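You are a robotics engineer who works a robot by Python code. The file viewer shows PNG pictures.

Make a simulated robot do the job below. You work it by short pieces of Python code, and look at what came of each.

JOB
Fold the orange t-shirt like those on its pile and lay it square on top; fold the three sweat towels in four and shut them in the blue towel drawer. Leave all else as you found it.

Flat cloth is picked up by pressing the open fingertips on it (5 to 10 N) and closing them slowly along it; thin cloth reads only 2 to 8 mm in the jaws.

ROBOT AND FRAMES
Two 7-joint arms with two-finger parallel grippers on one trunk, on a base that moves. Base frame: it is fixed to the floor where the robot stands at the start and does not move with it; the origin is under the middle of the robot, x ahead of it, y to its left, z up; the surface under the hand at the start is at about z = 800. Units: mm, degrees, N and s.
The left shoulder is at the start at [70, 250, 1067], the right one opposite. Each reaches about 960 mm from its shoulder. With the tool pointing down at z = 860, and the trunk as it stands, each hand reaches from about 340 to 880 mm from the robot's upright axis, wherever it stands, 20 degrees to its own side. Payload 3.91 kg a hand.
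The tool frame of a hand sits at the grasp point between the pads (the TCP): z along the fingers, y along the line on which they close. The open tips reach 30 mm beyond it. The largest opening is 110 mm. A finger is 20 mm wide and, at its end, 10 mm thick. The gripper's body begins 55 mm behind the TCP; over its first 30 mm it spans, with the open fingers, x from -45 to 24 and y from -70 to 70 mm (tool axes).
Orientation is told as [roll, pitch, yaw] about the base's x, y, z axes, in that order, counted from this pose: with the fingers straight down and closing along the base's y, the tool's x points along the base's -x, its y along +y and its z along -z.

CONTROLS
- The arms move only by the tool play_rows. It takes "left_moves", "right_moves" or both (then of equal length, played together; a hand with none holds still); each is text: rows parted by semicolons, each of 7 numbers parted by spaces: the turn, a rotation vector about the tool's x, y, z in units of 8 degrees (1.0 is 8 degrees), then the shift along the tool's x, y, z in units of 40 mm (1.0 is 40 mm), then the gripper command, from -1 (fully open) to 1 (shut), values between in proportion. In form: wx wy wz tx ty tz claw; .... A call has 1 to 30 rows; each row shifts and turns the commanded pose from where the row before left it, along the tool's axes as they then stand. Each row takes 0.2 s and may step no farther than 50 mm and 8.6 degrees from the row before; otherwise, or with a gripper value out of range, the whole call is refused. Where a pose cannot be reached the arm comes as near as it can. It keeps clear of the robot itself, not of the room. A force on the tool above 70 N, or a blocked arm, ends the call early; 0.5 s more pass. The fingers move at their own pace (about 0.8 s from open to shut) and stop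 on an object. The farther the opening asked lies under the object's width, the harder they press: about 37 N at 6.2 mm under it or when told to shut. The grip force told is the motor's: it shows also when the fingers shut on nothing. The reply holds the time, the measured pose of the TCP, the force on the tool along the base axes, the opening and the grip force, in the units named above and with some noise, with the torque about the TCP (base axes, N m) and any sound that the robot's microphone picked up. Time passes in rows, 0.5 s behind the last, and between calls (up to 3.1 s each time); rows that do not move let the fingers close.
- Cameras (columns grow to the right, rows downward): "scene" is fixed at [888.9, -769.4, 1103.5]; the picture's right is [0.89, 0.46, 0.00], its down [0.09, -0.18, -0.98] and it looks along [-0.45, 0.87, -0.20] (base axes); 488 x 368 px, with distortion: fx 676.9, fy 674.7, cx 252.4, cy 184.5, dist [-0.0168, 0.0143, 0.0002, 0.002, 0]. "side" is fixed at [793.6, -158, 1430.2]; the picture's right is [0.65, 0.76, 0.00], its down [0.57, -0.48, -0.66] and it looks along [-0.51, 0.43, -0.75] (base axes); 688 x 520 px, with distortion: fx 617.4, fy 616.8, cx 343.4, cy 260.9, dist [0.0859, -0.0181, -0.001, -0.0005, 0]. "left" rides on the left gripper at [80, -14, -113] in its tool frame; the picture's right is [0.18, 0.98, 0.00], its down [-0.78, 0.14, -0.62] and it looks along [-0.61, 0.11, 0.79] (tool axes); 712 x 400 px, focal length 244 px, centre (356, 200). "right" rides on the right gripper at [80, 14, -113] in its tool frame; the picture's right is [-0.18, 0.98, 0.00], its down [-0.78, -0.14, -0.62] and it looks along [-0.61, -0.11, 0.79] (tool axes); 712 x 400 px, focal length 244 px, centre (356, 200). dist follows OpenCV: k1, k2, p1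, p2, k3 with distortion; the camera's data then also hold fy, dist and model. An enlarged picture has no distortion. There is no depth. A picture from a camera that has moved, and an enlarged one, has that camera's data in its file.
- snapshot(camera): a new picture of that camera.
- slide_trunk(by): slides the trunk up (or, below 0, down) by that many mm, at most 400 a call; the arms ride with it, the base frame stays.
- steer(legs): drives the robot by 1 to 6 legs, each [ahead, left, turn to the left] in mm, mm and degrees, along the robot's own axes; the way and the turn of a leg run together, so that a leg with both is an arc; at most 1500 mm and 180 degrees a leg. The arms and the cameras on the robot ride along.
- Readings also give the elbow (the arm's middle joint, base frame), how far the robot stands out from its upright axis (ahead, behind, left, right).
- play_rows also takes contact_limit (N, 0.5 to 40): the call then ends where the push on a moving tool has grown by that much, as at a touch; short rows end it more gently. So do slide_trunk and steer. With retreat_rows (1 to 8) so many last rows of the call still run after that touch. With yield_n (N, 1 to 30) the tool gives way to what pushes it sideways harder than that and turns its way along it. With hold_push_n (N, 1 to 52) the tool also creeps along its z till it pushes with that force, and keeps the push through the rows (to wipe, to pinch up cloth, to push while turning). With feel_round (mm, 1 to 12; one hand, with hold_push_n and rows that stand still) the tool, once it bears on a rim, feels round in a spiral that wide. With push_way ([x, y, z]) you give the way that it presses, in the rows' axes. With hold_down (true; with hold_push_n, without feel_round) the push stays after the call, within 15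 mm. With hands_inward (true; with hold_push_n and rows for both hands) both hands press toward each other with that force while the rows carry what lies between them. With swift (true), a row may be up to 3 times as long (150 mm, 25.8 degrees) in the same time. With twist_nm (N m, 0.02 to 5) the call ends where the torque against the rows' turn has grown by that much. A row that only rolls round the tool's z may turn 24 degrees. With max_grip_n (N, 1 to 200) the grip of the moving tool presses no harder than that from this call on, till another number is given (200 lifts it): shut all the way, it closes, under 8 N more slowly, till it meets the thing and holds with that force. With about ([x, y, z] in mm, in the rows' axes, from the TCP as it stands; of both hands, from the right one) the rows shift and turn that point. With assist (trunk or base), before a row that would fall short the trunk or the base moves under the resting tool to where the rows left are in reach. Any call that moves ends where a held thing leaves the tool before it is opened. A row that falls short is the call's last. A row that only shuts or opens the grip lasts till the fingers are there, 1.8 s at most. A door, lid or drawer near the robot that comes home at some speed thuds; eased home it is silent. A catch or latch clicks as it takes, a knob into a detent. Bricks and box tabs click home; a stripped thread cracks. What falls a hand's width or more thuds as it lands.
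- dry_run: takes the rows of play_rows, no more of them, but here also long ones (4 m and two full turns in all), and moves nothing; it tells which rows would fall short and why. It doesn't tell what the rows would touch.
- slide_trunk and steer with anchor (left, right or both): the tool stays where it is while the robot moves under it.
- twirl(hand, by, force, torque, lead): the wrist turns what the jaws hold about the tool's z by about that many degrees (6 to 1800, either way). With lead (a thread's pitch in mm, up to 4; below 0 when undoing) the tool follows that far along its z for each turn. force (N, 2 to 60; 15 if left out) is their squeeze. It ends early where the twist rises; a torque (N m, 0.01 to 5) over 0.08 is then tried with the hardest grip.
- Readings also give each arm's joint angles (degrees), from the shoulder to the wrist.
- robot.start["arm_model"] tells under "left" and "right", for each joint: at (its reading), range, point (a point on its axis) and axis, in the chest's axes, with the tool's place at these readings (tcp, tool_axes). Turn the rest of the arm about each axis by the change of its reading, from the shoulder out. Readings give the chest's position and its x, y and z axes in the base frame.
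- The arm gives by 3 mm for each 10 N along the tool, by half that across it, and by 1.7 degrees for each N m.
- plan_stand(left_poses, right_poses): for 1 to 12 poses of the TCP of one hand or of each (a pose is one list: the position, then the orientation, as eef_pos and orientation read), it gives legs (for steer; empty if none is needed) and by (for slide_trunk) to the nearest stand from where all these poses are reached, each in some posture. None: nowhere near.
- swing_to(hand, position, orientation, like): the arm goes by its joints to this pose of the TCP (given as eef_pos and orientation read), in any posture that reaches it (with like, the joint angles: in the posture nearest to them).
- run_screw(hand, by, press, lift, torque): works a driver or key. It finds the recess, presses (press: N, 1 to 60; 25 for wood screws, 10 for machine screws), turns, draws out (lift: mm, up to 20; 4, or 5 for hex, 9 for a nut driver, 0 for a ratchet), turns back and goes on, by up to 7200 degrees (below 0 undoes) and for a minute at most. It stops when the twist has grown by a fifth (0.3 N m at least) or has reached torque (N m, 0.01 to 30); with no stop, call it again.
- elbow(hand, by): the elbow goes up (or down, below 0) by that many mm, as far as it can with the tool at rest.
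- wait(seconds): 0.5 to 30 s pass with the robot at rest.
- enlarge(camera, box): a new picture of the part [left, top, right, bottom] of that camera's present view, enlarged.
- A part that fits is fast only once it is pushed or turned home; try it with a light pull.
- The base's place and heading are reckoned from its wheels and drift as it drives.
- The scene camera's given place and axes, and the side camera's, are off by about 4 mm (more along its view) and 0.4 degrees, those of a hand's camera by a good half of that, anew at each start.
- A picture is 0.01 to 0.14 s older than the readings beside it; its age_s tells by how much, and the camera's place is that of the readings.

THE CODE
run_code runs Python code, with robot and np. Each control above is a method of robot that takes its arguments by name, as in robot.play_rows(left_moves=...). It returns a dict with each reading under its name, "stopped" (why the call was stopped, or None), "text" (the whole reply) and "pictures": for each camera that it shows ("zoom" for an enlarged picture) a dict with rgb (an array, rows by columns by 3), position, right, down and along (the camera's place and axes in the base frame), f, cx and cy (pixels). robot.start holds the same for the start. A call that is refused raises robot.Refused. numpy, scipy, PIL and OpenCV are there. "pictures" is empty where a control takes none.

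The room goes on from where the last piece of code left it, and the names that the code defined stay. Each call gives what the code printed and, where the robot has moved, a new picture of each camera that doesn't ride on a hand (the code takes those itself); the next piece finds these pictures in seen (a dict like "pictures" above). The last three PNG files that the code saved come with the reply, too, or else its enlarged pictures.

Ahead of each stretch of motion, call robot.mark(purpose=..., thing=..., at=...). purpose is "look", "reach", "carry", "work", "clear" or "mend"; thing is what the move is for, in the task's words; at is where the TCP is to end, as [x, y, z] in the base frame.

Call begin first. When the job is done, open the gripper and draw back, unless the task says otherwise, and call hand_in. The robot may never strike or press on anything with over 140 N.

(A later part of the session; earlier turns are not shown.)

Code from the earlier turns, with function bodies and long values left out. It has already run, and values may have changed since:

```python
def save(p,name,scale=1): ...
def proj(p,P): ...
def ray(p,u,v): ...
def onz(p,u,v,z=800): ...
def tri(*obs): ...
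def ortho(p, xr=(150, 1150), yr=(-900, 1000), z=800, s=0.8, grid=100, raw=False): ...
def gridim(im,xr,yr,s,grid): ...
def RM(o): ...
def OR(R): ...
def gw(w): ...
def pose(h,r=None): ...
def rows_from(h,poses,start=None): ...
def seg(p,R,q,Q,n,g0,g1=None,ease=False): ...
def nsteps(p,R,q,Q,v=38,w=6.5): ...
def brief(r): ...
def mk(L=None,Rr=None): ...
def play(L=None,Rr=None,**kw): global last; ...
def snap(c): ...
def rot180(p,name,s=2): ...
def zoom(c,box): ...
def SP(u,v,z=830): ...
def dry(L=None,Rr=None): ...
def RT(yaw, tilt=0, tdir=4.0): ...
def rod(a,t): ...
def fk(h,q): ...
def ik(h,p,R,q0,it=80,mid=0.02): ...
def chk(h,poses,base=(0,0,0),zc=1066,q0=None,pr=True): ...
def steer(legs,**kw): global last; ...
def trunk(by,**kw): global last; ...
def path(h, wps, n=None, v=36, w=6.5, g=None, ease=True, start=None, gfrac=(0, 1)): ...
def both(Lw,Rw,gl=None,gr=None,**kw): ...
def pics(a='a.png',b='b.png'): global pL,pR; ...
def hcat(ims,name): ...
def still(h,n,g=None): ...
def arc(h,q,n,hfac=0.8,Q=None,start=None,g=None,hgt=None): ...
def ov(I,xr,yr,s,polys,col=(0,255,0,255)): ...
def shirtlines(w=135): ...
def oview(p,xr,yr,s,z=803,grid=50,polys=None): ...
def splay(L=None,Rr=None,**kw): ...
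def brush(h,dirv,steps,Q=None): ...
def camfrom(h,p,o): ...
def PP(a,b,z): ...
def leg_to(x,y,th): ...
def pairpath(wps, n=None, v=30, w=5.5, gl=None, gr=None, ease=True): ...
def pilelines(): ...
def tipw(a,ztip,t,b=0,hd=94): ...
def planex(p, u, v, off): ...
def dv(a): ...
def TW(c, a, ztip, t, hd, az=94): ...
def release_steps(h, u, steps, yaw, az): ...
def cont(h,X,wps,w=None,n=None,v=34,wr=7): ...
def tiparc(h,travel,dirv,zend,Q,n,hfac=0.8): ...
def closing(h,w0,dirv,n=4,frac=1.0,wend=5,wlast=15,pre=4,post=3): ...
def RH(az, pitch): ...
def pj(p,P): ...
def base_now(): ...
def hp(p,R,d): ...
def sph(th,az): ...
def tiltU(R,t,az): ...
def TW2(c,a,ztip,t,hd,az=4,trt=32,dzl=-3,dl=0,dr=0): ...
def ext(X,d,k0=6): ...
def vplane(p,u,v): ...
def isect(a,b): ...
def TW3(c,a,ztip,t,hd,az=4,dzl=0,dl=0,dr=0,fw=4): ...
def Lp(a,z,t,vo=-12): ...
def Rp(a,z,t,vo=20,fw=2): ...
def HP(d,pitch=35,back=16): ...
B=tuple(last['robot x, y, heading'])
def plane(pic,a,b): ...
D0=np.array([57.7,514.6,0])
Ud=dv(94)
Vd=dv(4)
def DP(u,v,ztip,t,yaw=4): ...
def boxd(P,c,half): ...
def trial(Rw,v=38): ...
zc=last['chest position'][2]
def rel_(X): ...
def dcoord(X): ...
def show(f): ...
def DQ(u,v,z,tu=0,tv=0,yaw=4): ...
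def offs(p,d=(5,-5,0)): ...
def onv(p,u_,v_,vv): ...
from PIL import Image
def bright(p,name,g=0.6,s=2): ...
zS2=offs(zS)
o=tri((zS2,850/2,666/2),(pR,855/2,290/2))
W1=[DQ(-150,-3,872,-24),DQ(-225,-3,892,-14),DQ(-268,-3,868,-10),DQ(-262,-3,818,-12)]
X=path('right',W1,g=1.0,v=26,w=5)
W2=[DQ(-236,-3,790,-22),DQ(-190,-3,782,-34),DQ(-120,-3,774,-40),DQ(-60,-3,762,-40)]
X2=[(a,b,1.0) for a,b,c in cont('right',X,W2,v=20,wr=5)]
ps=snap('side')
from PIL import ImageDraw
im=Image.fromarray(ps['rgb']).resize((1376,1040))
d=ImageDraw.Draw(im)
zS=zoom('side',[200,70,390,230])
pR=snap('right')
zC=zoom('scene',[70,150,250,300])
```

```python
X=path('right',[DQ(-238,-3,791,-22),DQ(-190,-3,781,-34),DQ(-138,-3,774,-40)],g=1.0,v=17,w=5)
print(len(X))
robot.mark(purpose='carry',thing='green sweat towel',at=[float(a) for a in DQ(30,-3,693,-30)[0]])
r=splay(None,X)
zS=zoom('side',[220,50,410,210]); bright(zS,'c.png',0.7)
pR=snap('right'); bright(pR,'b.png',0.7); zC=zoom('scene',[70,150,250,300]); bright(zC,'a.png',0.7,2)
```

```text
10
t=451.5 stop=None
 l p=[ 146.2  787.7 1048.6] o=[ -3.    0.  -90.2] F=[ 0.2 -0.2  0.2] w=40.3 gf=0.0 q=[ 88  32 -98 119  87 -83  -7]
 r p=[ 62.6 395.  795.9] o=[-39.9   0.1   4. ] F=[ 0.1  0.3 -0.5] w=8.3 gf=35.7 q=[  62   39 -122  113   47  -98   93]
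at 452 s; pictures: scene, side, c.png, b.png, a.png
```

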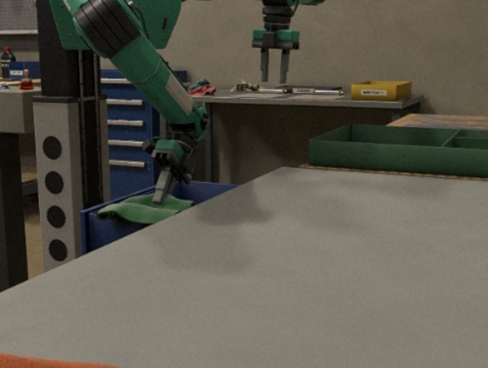

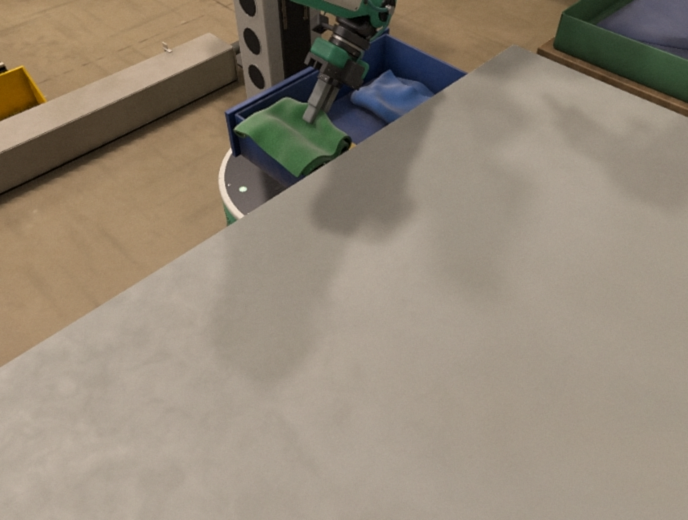

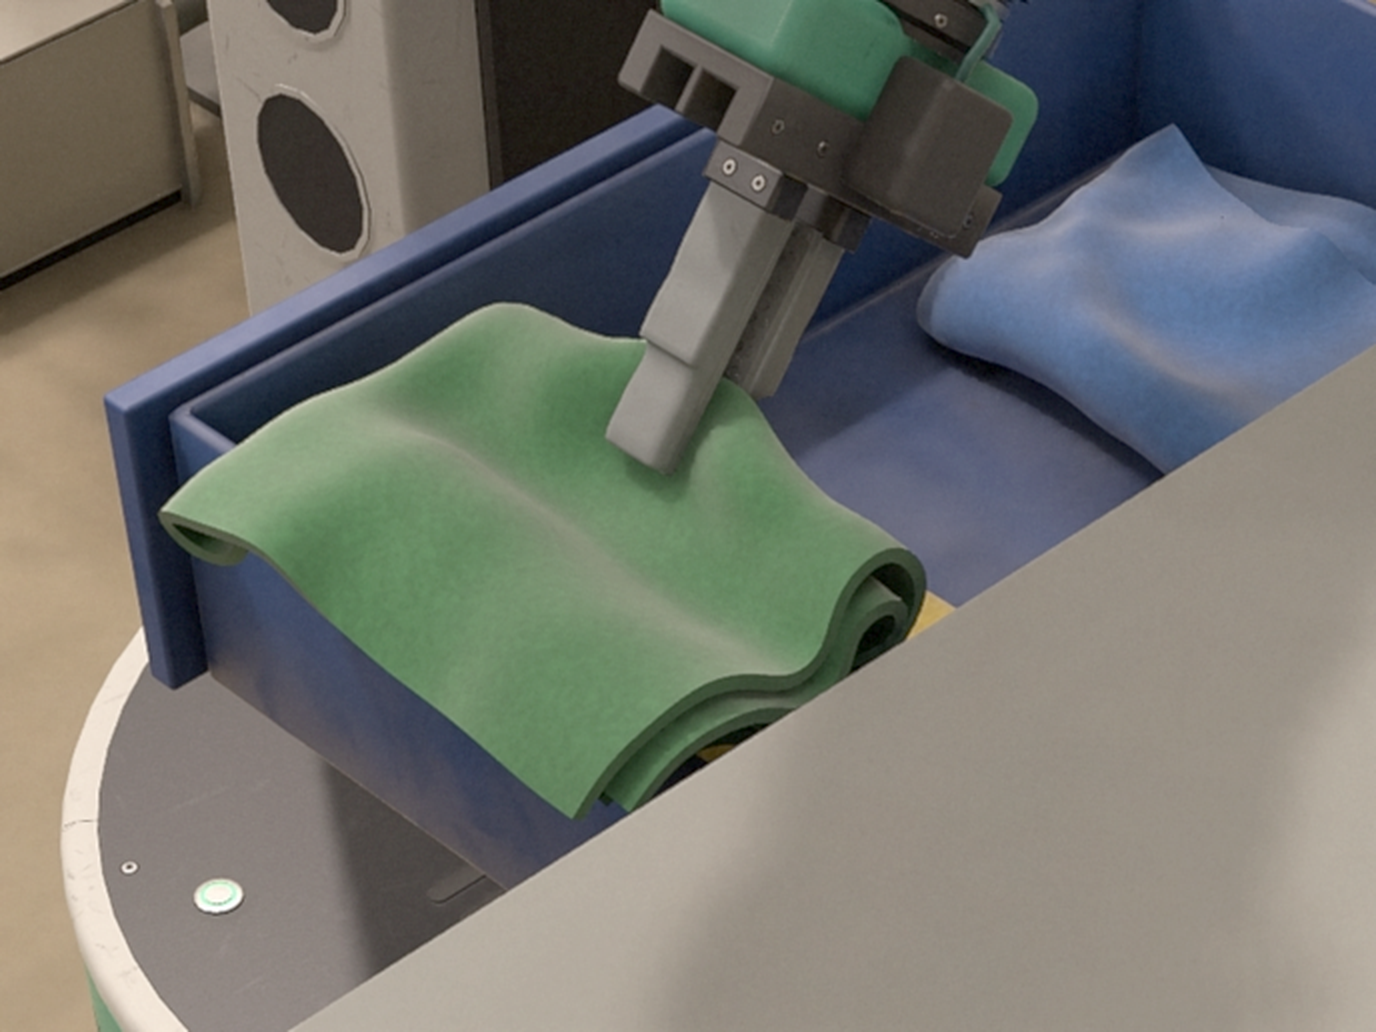

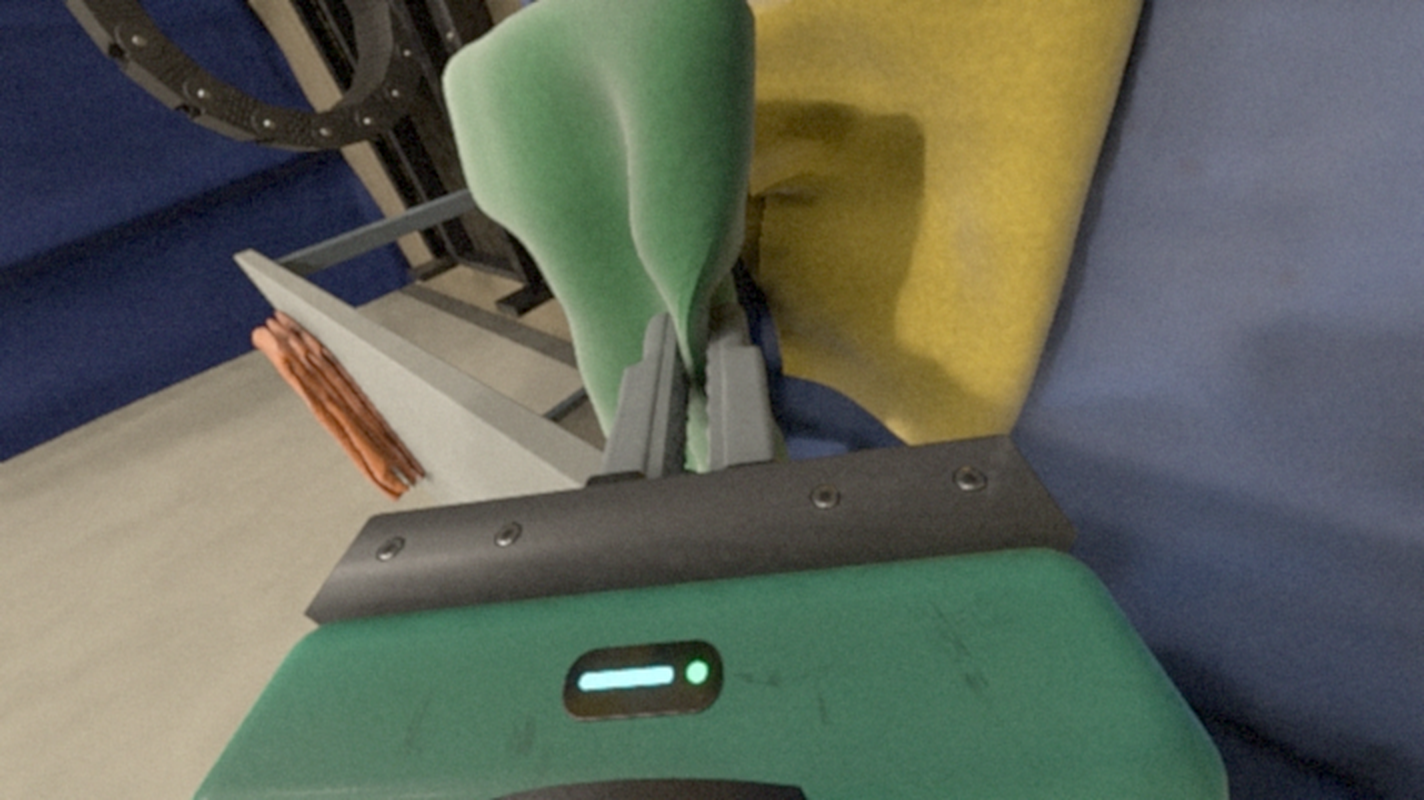

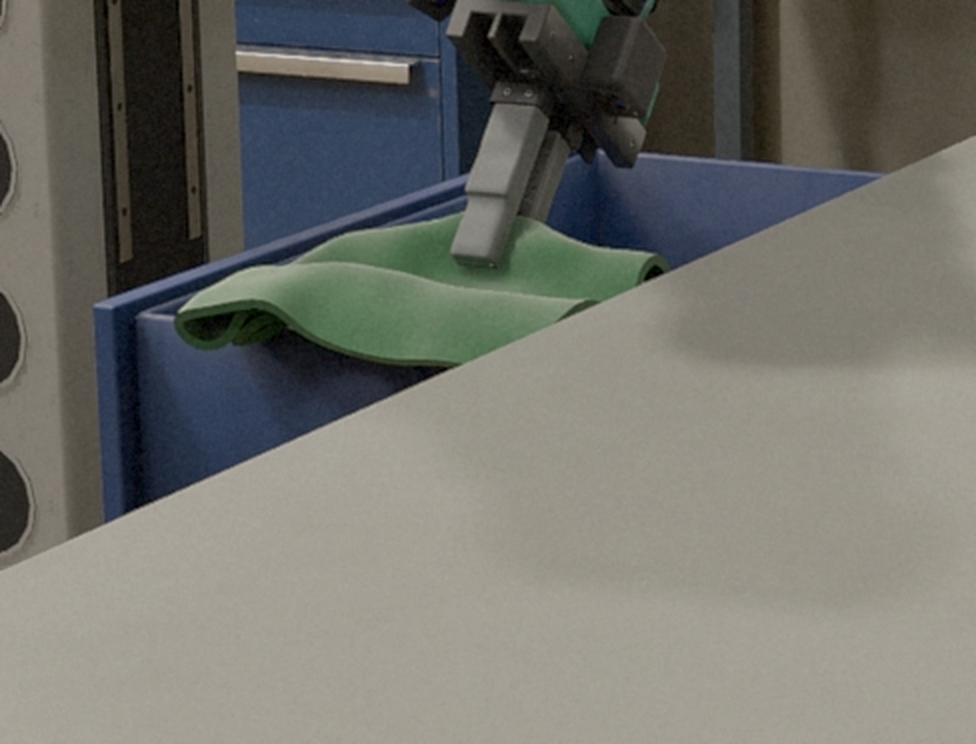

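```python
zC=zoom('scene',[90,190,170,240]); bright(zC,'a.png',0.6,2)
X=path('right',[DQ(-90,-3,762,-40),DQ(-45,-3,749,-40),DQ(-12,-3,732,-37)],g=1.0,v=17,w=5)
print(len(X))
r=splay(None,X)
zS=zoom('side',[240,50,430,200]); bright(zS,'c.png',0.7)
pR=snap('right'); bright(pR,'b.png',0.7)
```

```text
9
t=453.7 stop=None
 l p=[ 146.1  788.2 1048.6] o=[ -3.    0.  -90.2] F=[ 0.1 -0.1  0.1] w=40.3 gf=0.0 q=[ 88  32 -98 119  87 -83  -7]
 r p=[ 54.8 521.2 756.2] o=[-37.4   0.1   3.8] F=[ 0.4 -0.2 -0.5] w=8.3 gf=36.2 q=[  56   22 -117  102   51 -100   98]
at 454 s; pictures: scene, side, a.png, c.png, b.png
```

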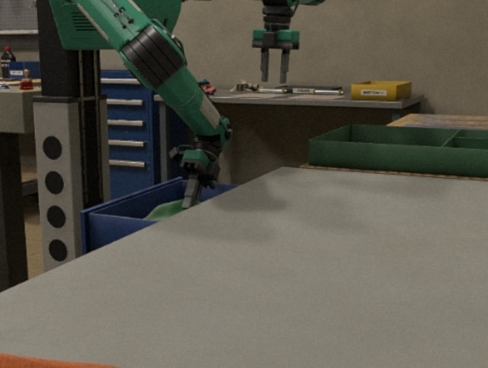

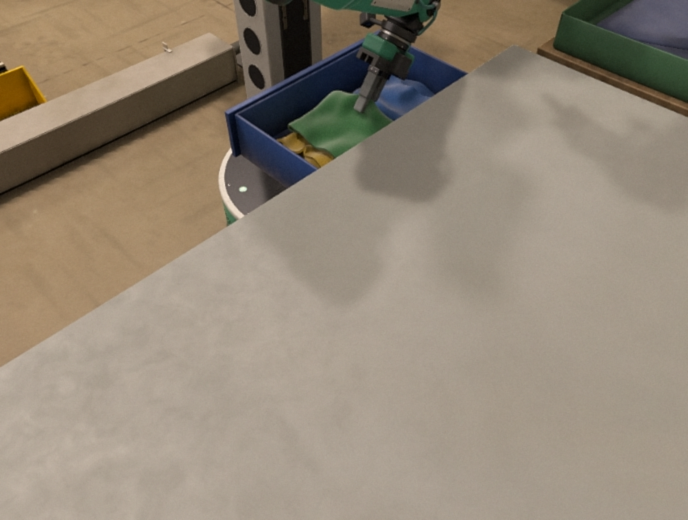

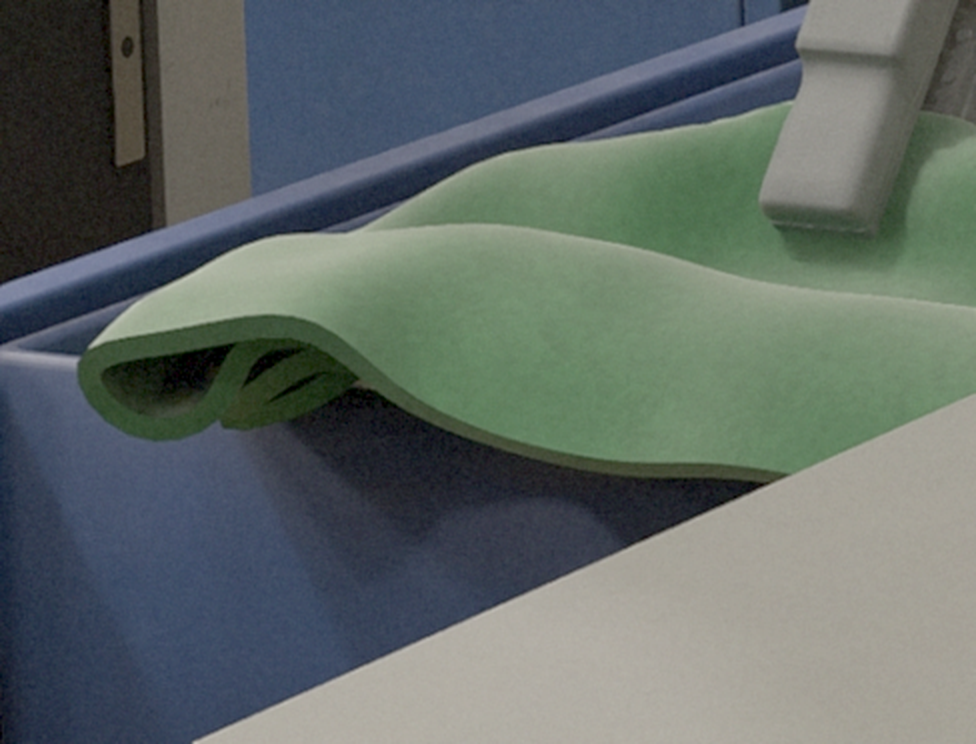

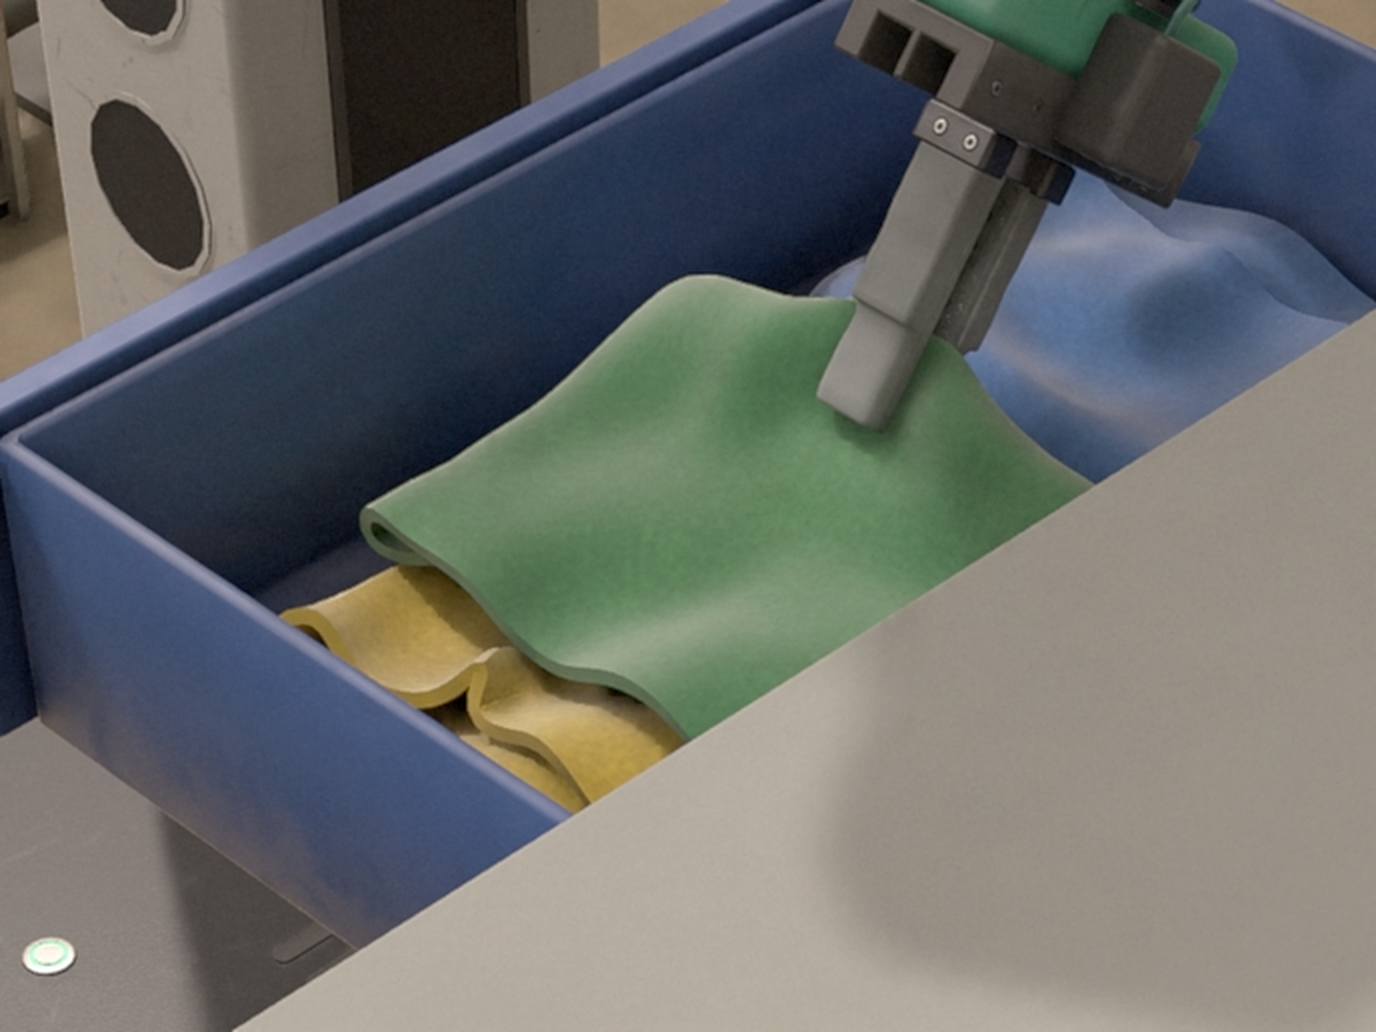

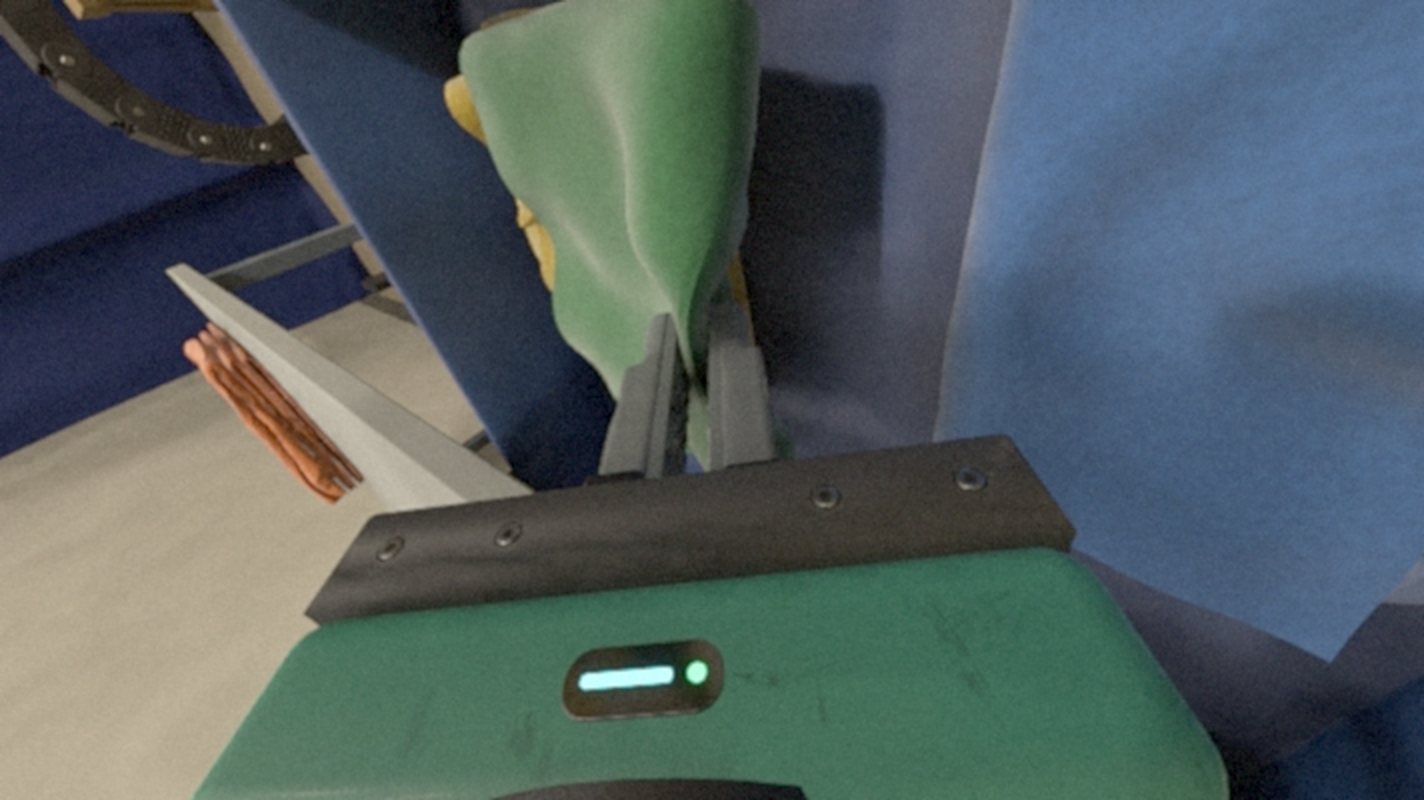

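```python
print('yellow spine',np.round(dcoord(onz(pR,748/2,300/2,685))),'kink',np.round(dcoord(onz(offs(zS),480/2,655/2,707))))
X=[DQ(10,-3,735,-35)+(1.0,),DQ(38,-3,733,-32)+(1.0,),DQ(41,-3,722,-30)+(1.0,),DQ(37,-3,708,-29)+(1.0,),DQ(33,-3,698,-28)+(1.0,),DQ(31,-3,693,-28)+(1.0,)]
r=splay(None,X)
zS=zoom('side',[240,50,430,200]); bright(zS,'c.png',0.7)
pR=snap('right'); bright(pR,'b.png',0.7); zL=zoom('left',[230,130,400,290]); bright(zL,'a.png',0.7,2)
```

```text
yellow spine [ 14. -32. 685.] kink [ -21. -133.  707.]
t=455.7 stop=None
 l p=[ 146.1  788.4 1048.5] o=[ -3.    0.  -90.2] F=[-0.1 -0.3  0.1] w=40.3 gf=0.1 q=[ 88  32 -98 119  87 -83  -7]
 r p=[ 51.2 559.3 719.7] o=[-28.3   0.1   4.2] F=[-0.3  0.5  1. ] w=8.3 gf=36.3 q=[  53   20 -116   98   48  -91   97]
at 456 s; pictures: scene, side, c.png, b.png, a.png
```

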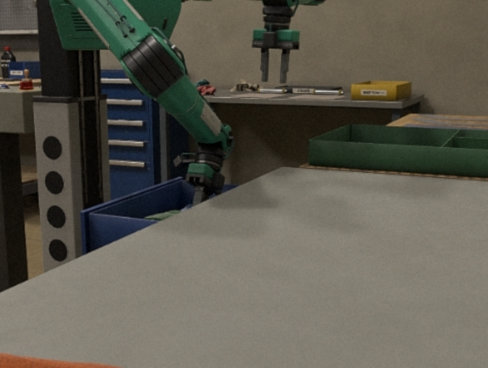

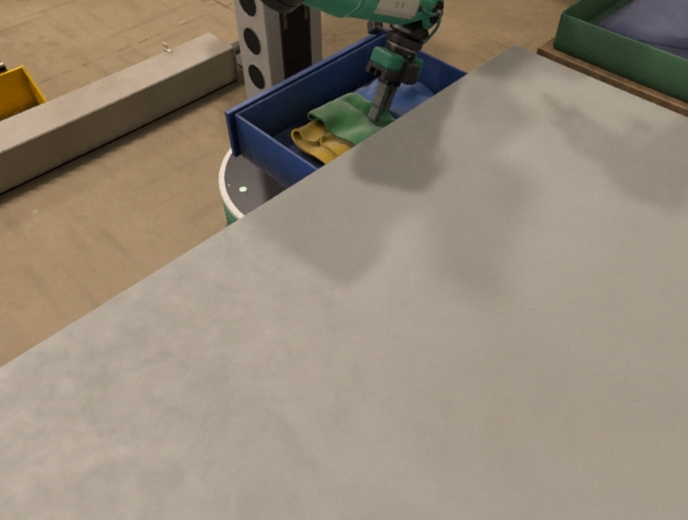

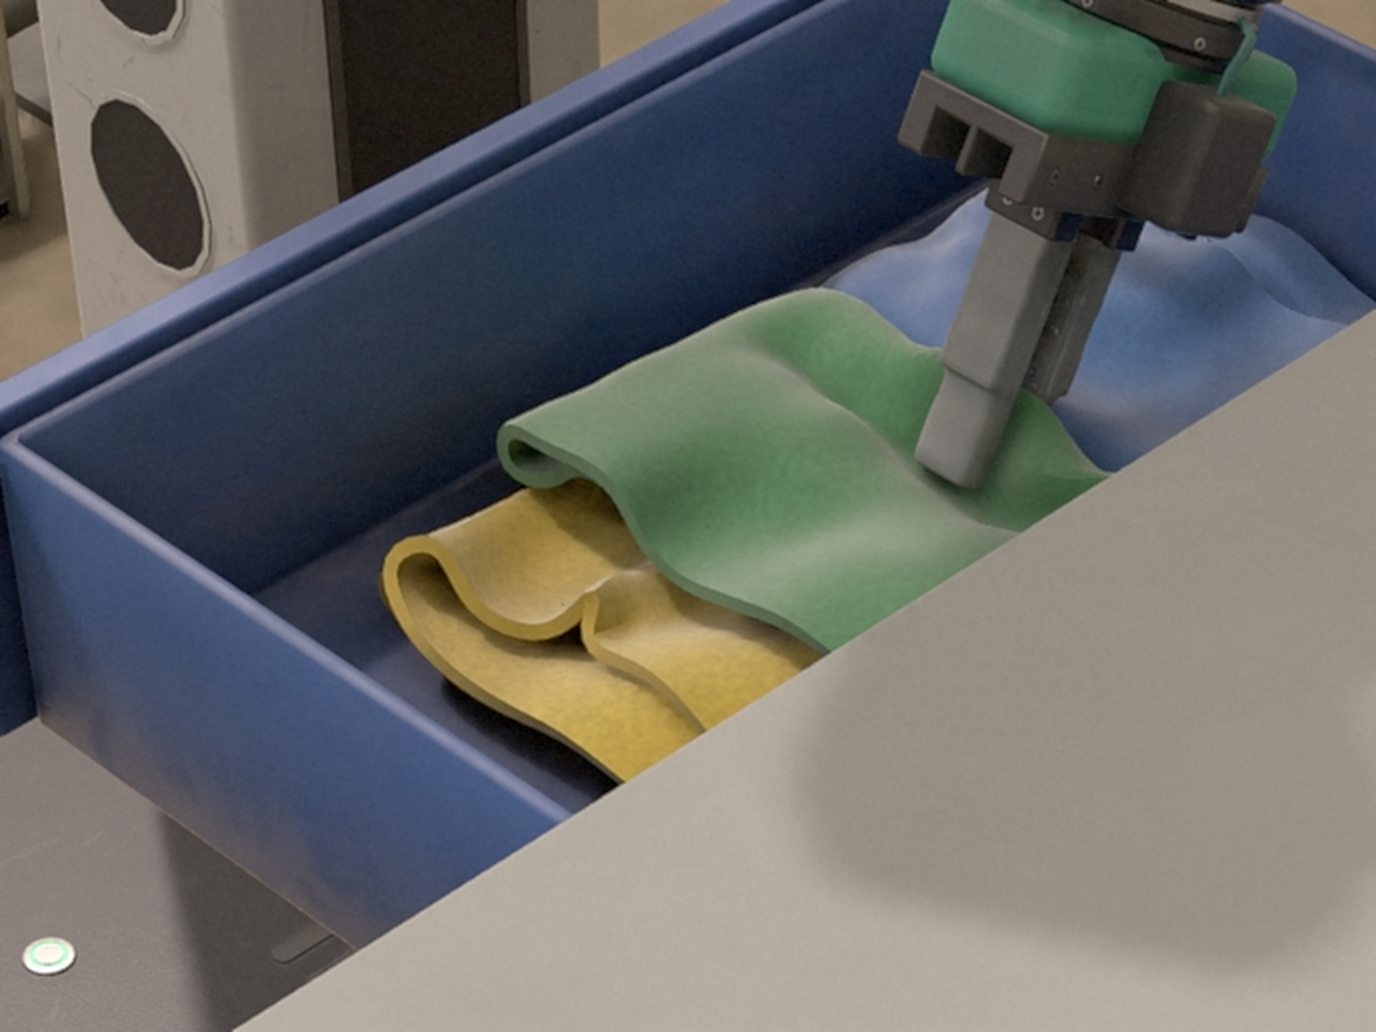

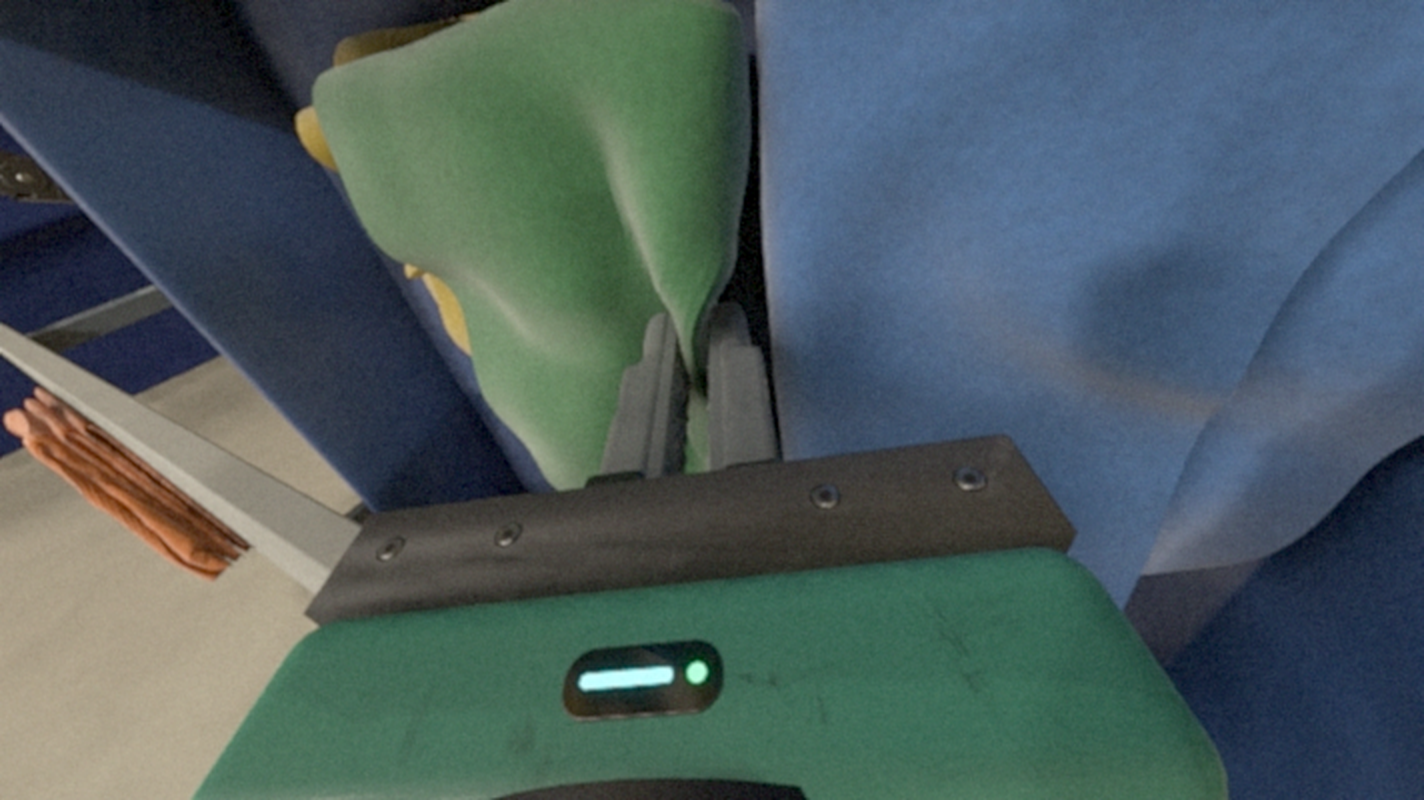

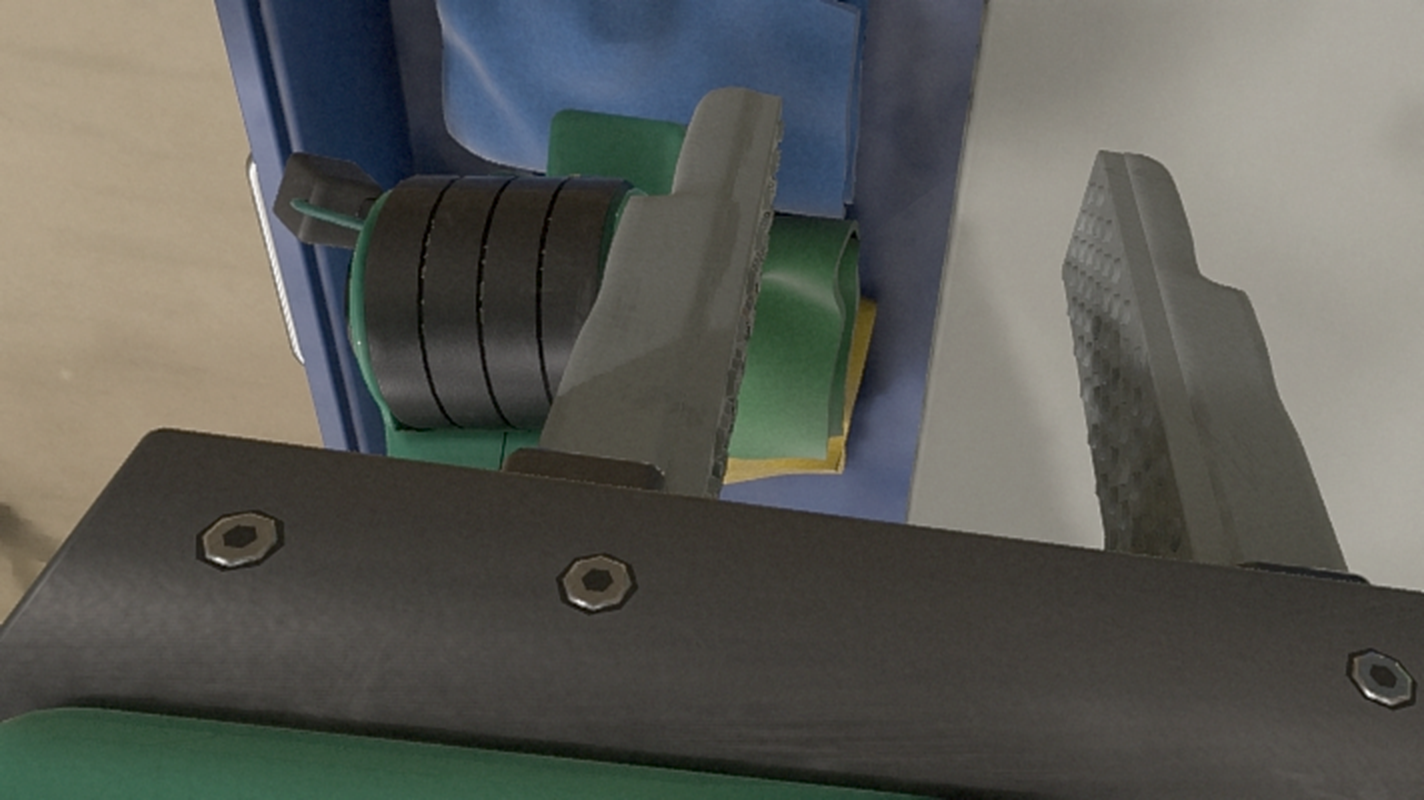

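```python
p,R=pose('right'); zt=R[:,2]
X=[(p-1*zt,R,gw(16)),(p-3*zt,R,gw(23)),(p-10*zt,R,gw(24)),(p-24*zt,R,gw(24))]
X=cont('right',X,[(p-45*zt,R),DQ(10,-5,775,-12,0,30),DQ(-60,-10,778,-2,0,70),DQ(-98,-14,762,0,0,94)],w=50,v=26,wr=7.5)
print(len(X),dry(None,X))
robot.mark(purpose='clear',thing='green sweat towel',at=[float(a) for a in X[-1][0]])
r=splay(None,X)
zS=zoom('side',[240,50,430,200]); bright(zS,'c.png',0.7)
pR=snap('right'); bright(pR,'b.png',0.7); zL=zoom('left',[230,130,400,290]); bright(zL,'a.png',0.7,2)
```

```text
19 every row is in reach
t=461.1 stop=None
 l p=[ 146.3  787.2 1048.5] o=[ -3.    0.1 -90.2] F=[ 0.1 -0.1  0.1] w=40.3 gf=0.0 q=[ 88  32 -98 119  87 -83  -7]
 r p=[ 50.3 415.5 790.1] o=[-0.3 -0.4 94. ] F=[ 0.  -0.1  0.1] w=48.6 gf=0.1 q=[  67   57 -124  121   44  -55   -7]
at 461 s; pictures: scene, side, c.png, b.png, a.png
```

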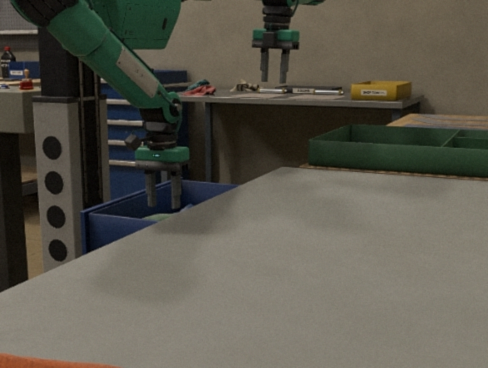

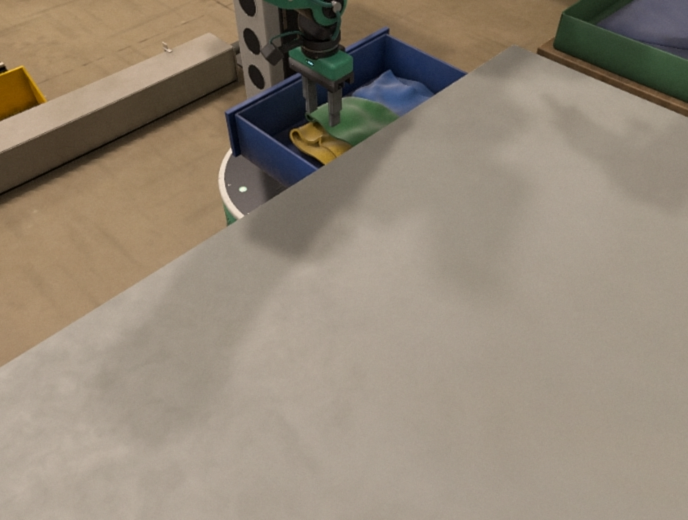

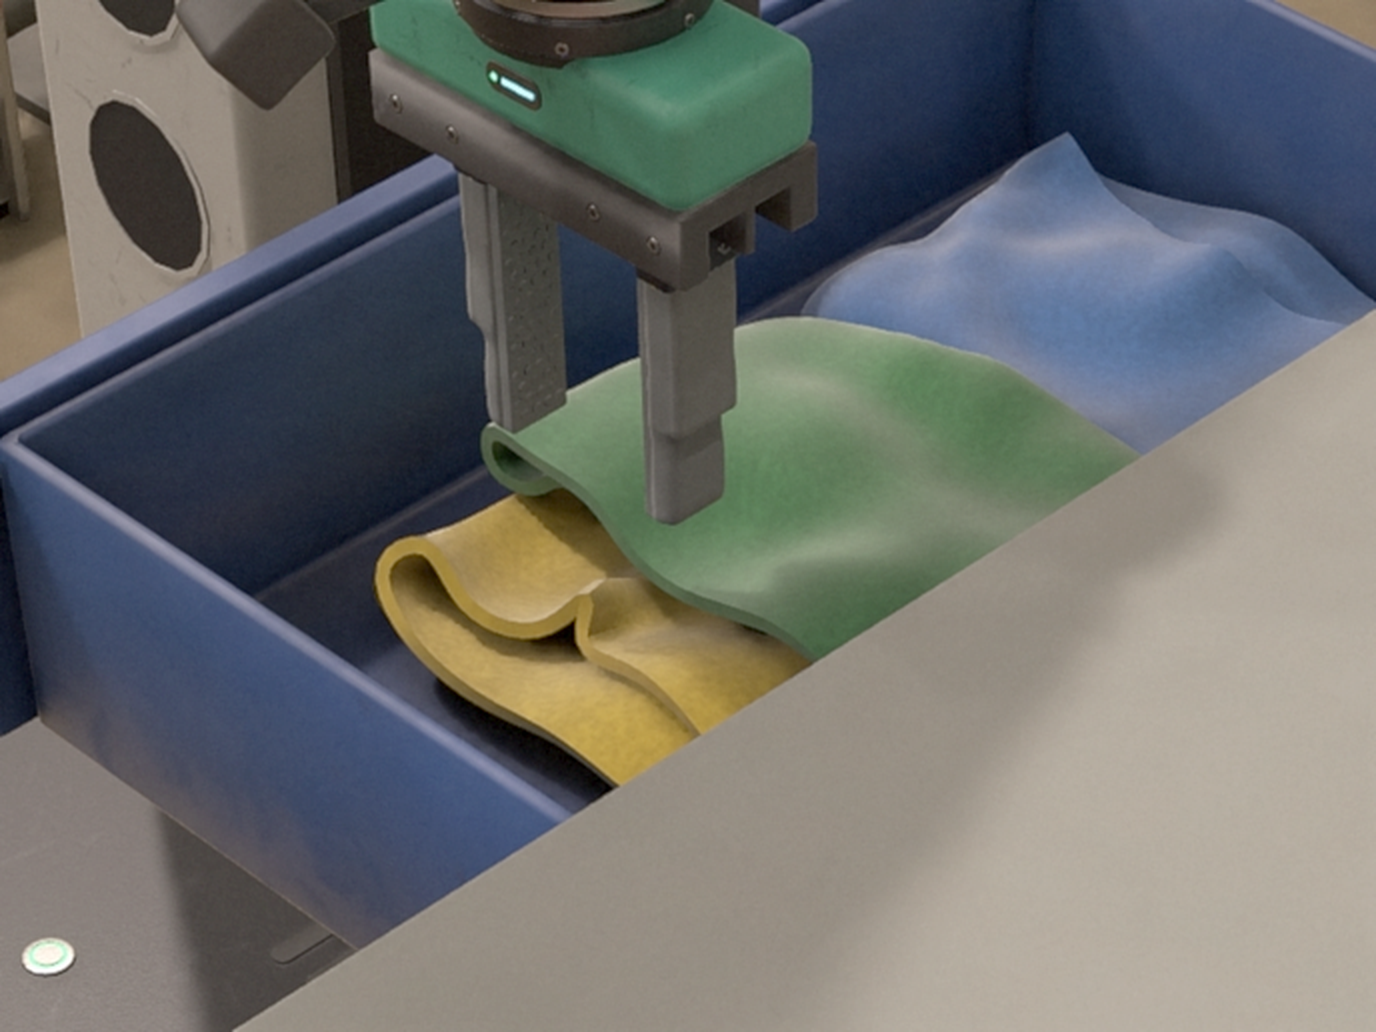

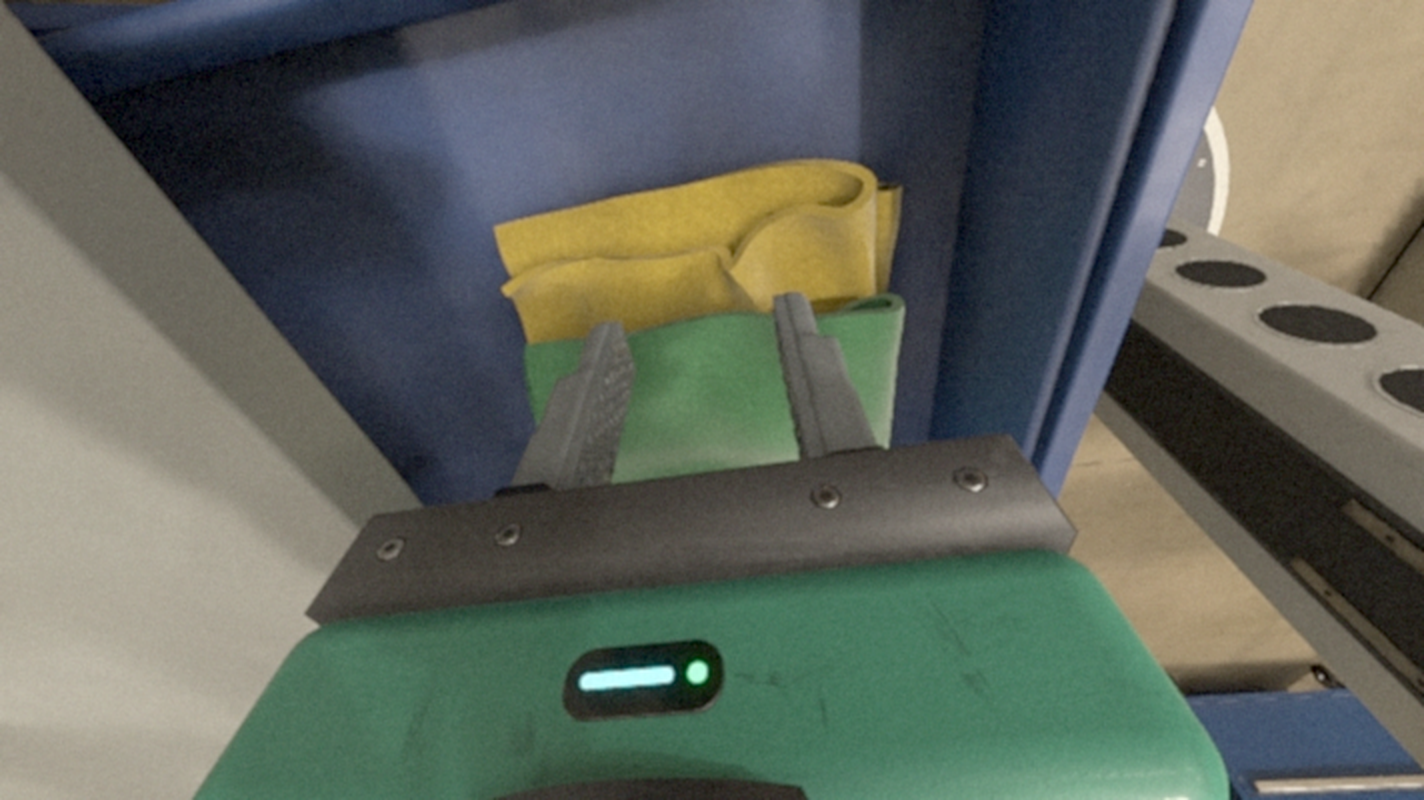

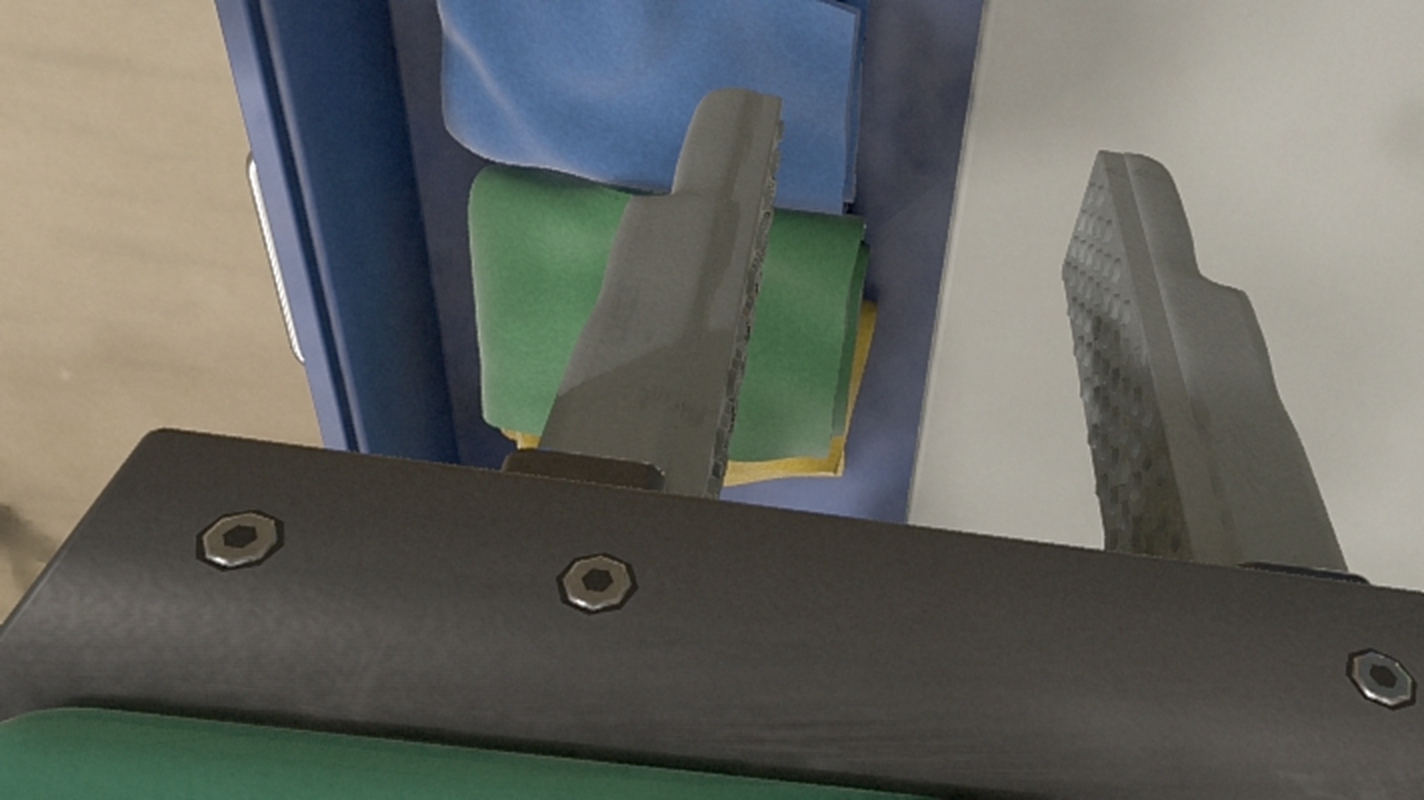

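```python
zR=zoom('right',[230,60,470,200]); bright(zR,'b.png',0.65)
zS2=offs(zS)
for n,a,b in [('kink',(585,595),(728,265)),('loop out',(378,575),(872,180)),('top valley',(520,632),(795,208)),('green near corner',(487,435),(897,300)),('green edge',(690,598),(735,314)),('inner edge',(520,722),(730,174))]:
    o=tri((zS2,a[0]/2,a[1]/2),(pR,b[0]/2,b[1]/2)); print(n,np.round(dcoord(o[0])),round(o[1][0],1))
o=tri((zL,843/2,473/2),(pR,503/2,291/2)); print('top far corner',np.round(dcoord(o[0])),o[1])
o=tri((zL,830/2,456/2),(pR,527/2,346/2)); print('green far corner',np.round(dcoord(o[0])),o[1])
for n,b,z in [('inner far corner',(495,226),682),('bottom near corner',(900,187),680)]:
    print(n,np.round(dcoord(onz(pR,b[0]/2,b[1]/2,z))))
for n,b,z in [('yellow spine far',(877,303),685),('green spine far',(863,216),685),('green spine near',(485,168),685)]:
    print(n,np.round(dcoord(onz(zL,b[0]/2,b[1]/2,z))))
```

```text
kink [-20. -96. 707.] 0.9
loop out [ -83. -116.  691.] 0.3
top valley [ -50. -101.  679.] 5.8
green near corner [-89. -69. 711.] 0.8
green edge [-18. -60. 687.] 2.4
inner edge [ -25. -121.  674.] 3.4
top far corner [ 87. -98. 695.] [1.8092777321580604, 1.8092777321580897]
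green far corner [ 80. -75. 708.] [1.380508782011914, 1.3805087820119228]
inner far corner [  81. -123.  682.]
bottom near corner [ -98. -107.  680.]
yellow spine far [ 96.   5. 685.]
green spine far [ 86.  53. 685.]
green spine near [-86.  55. 685.]
at 461 s; pictures: b.png
```

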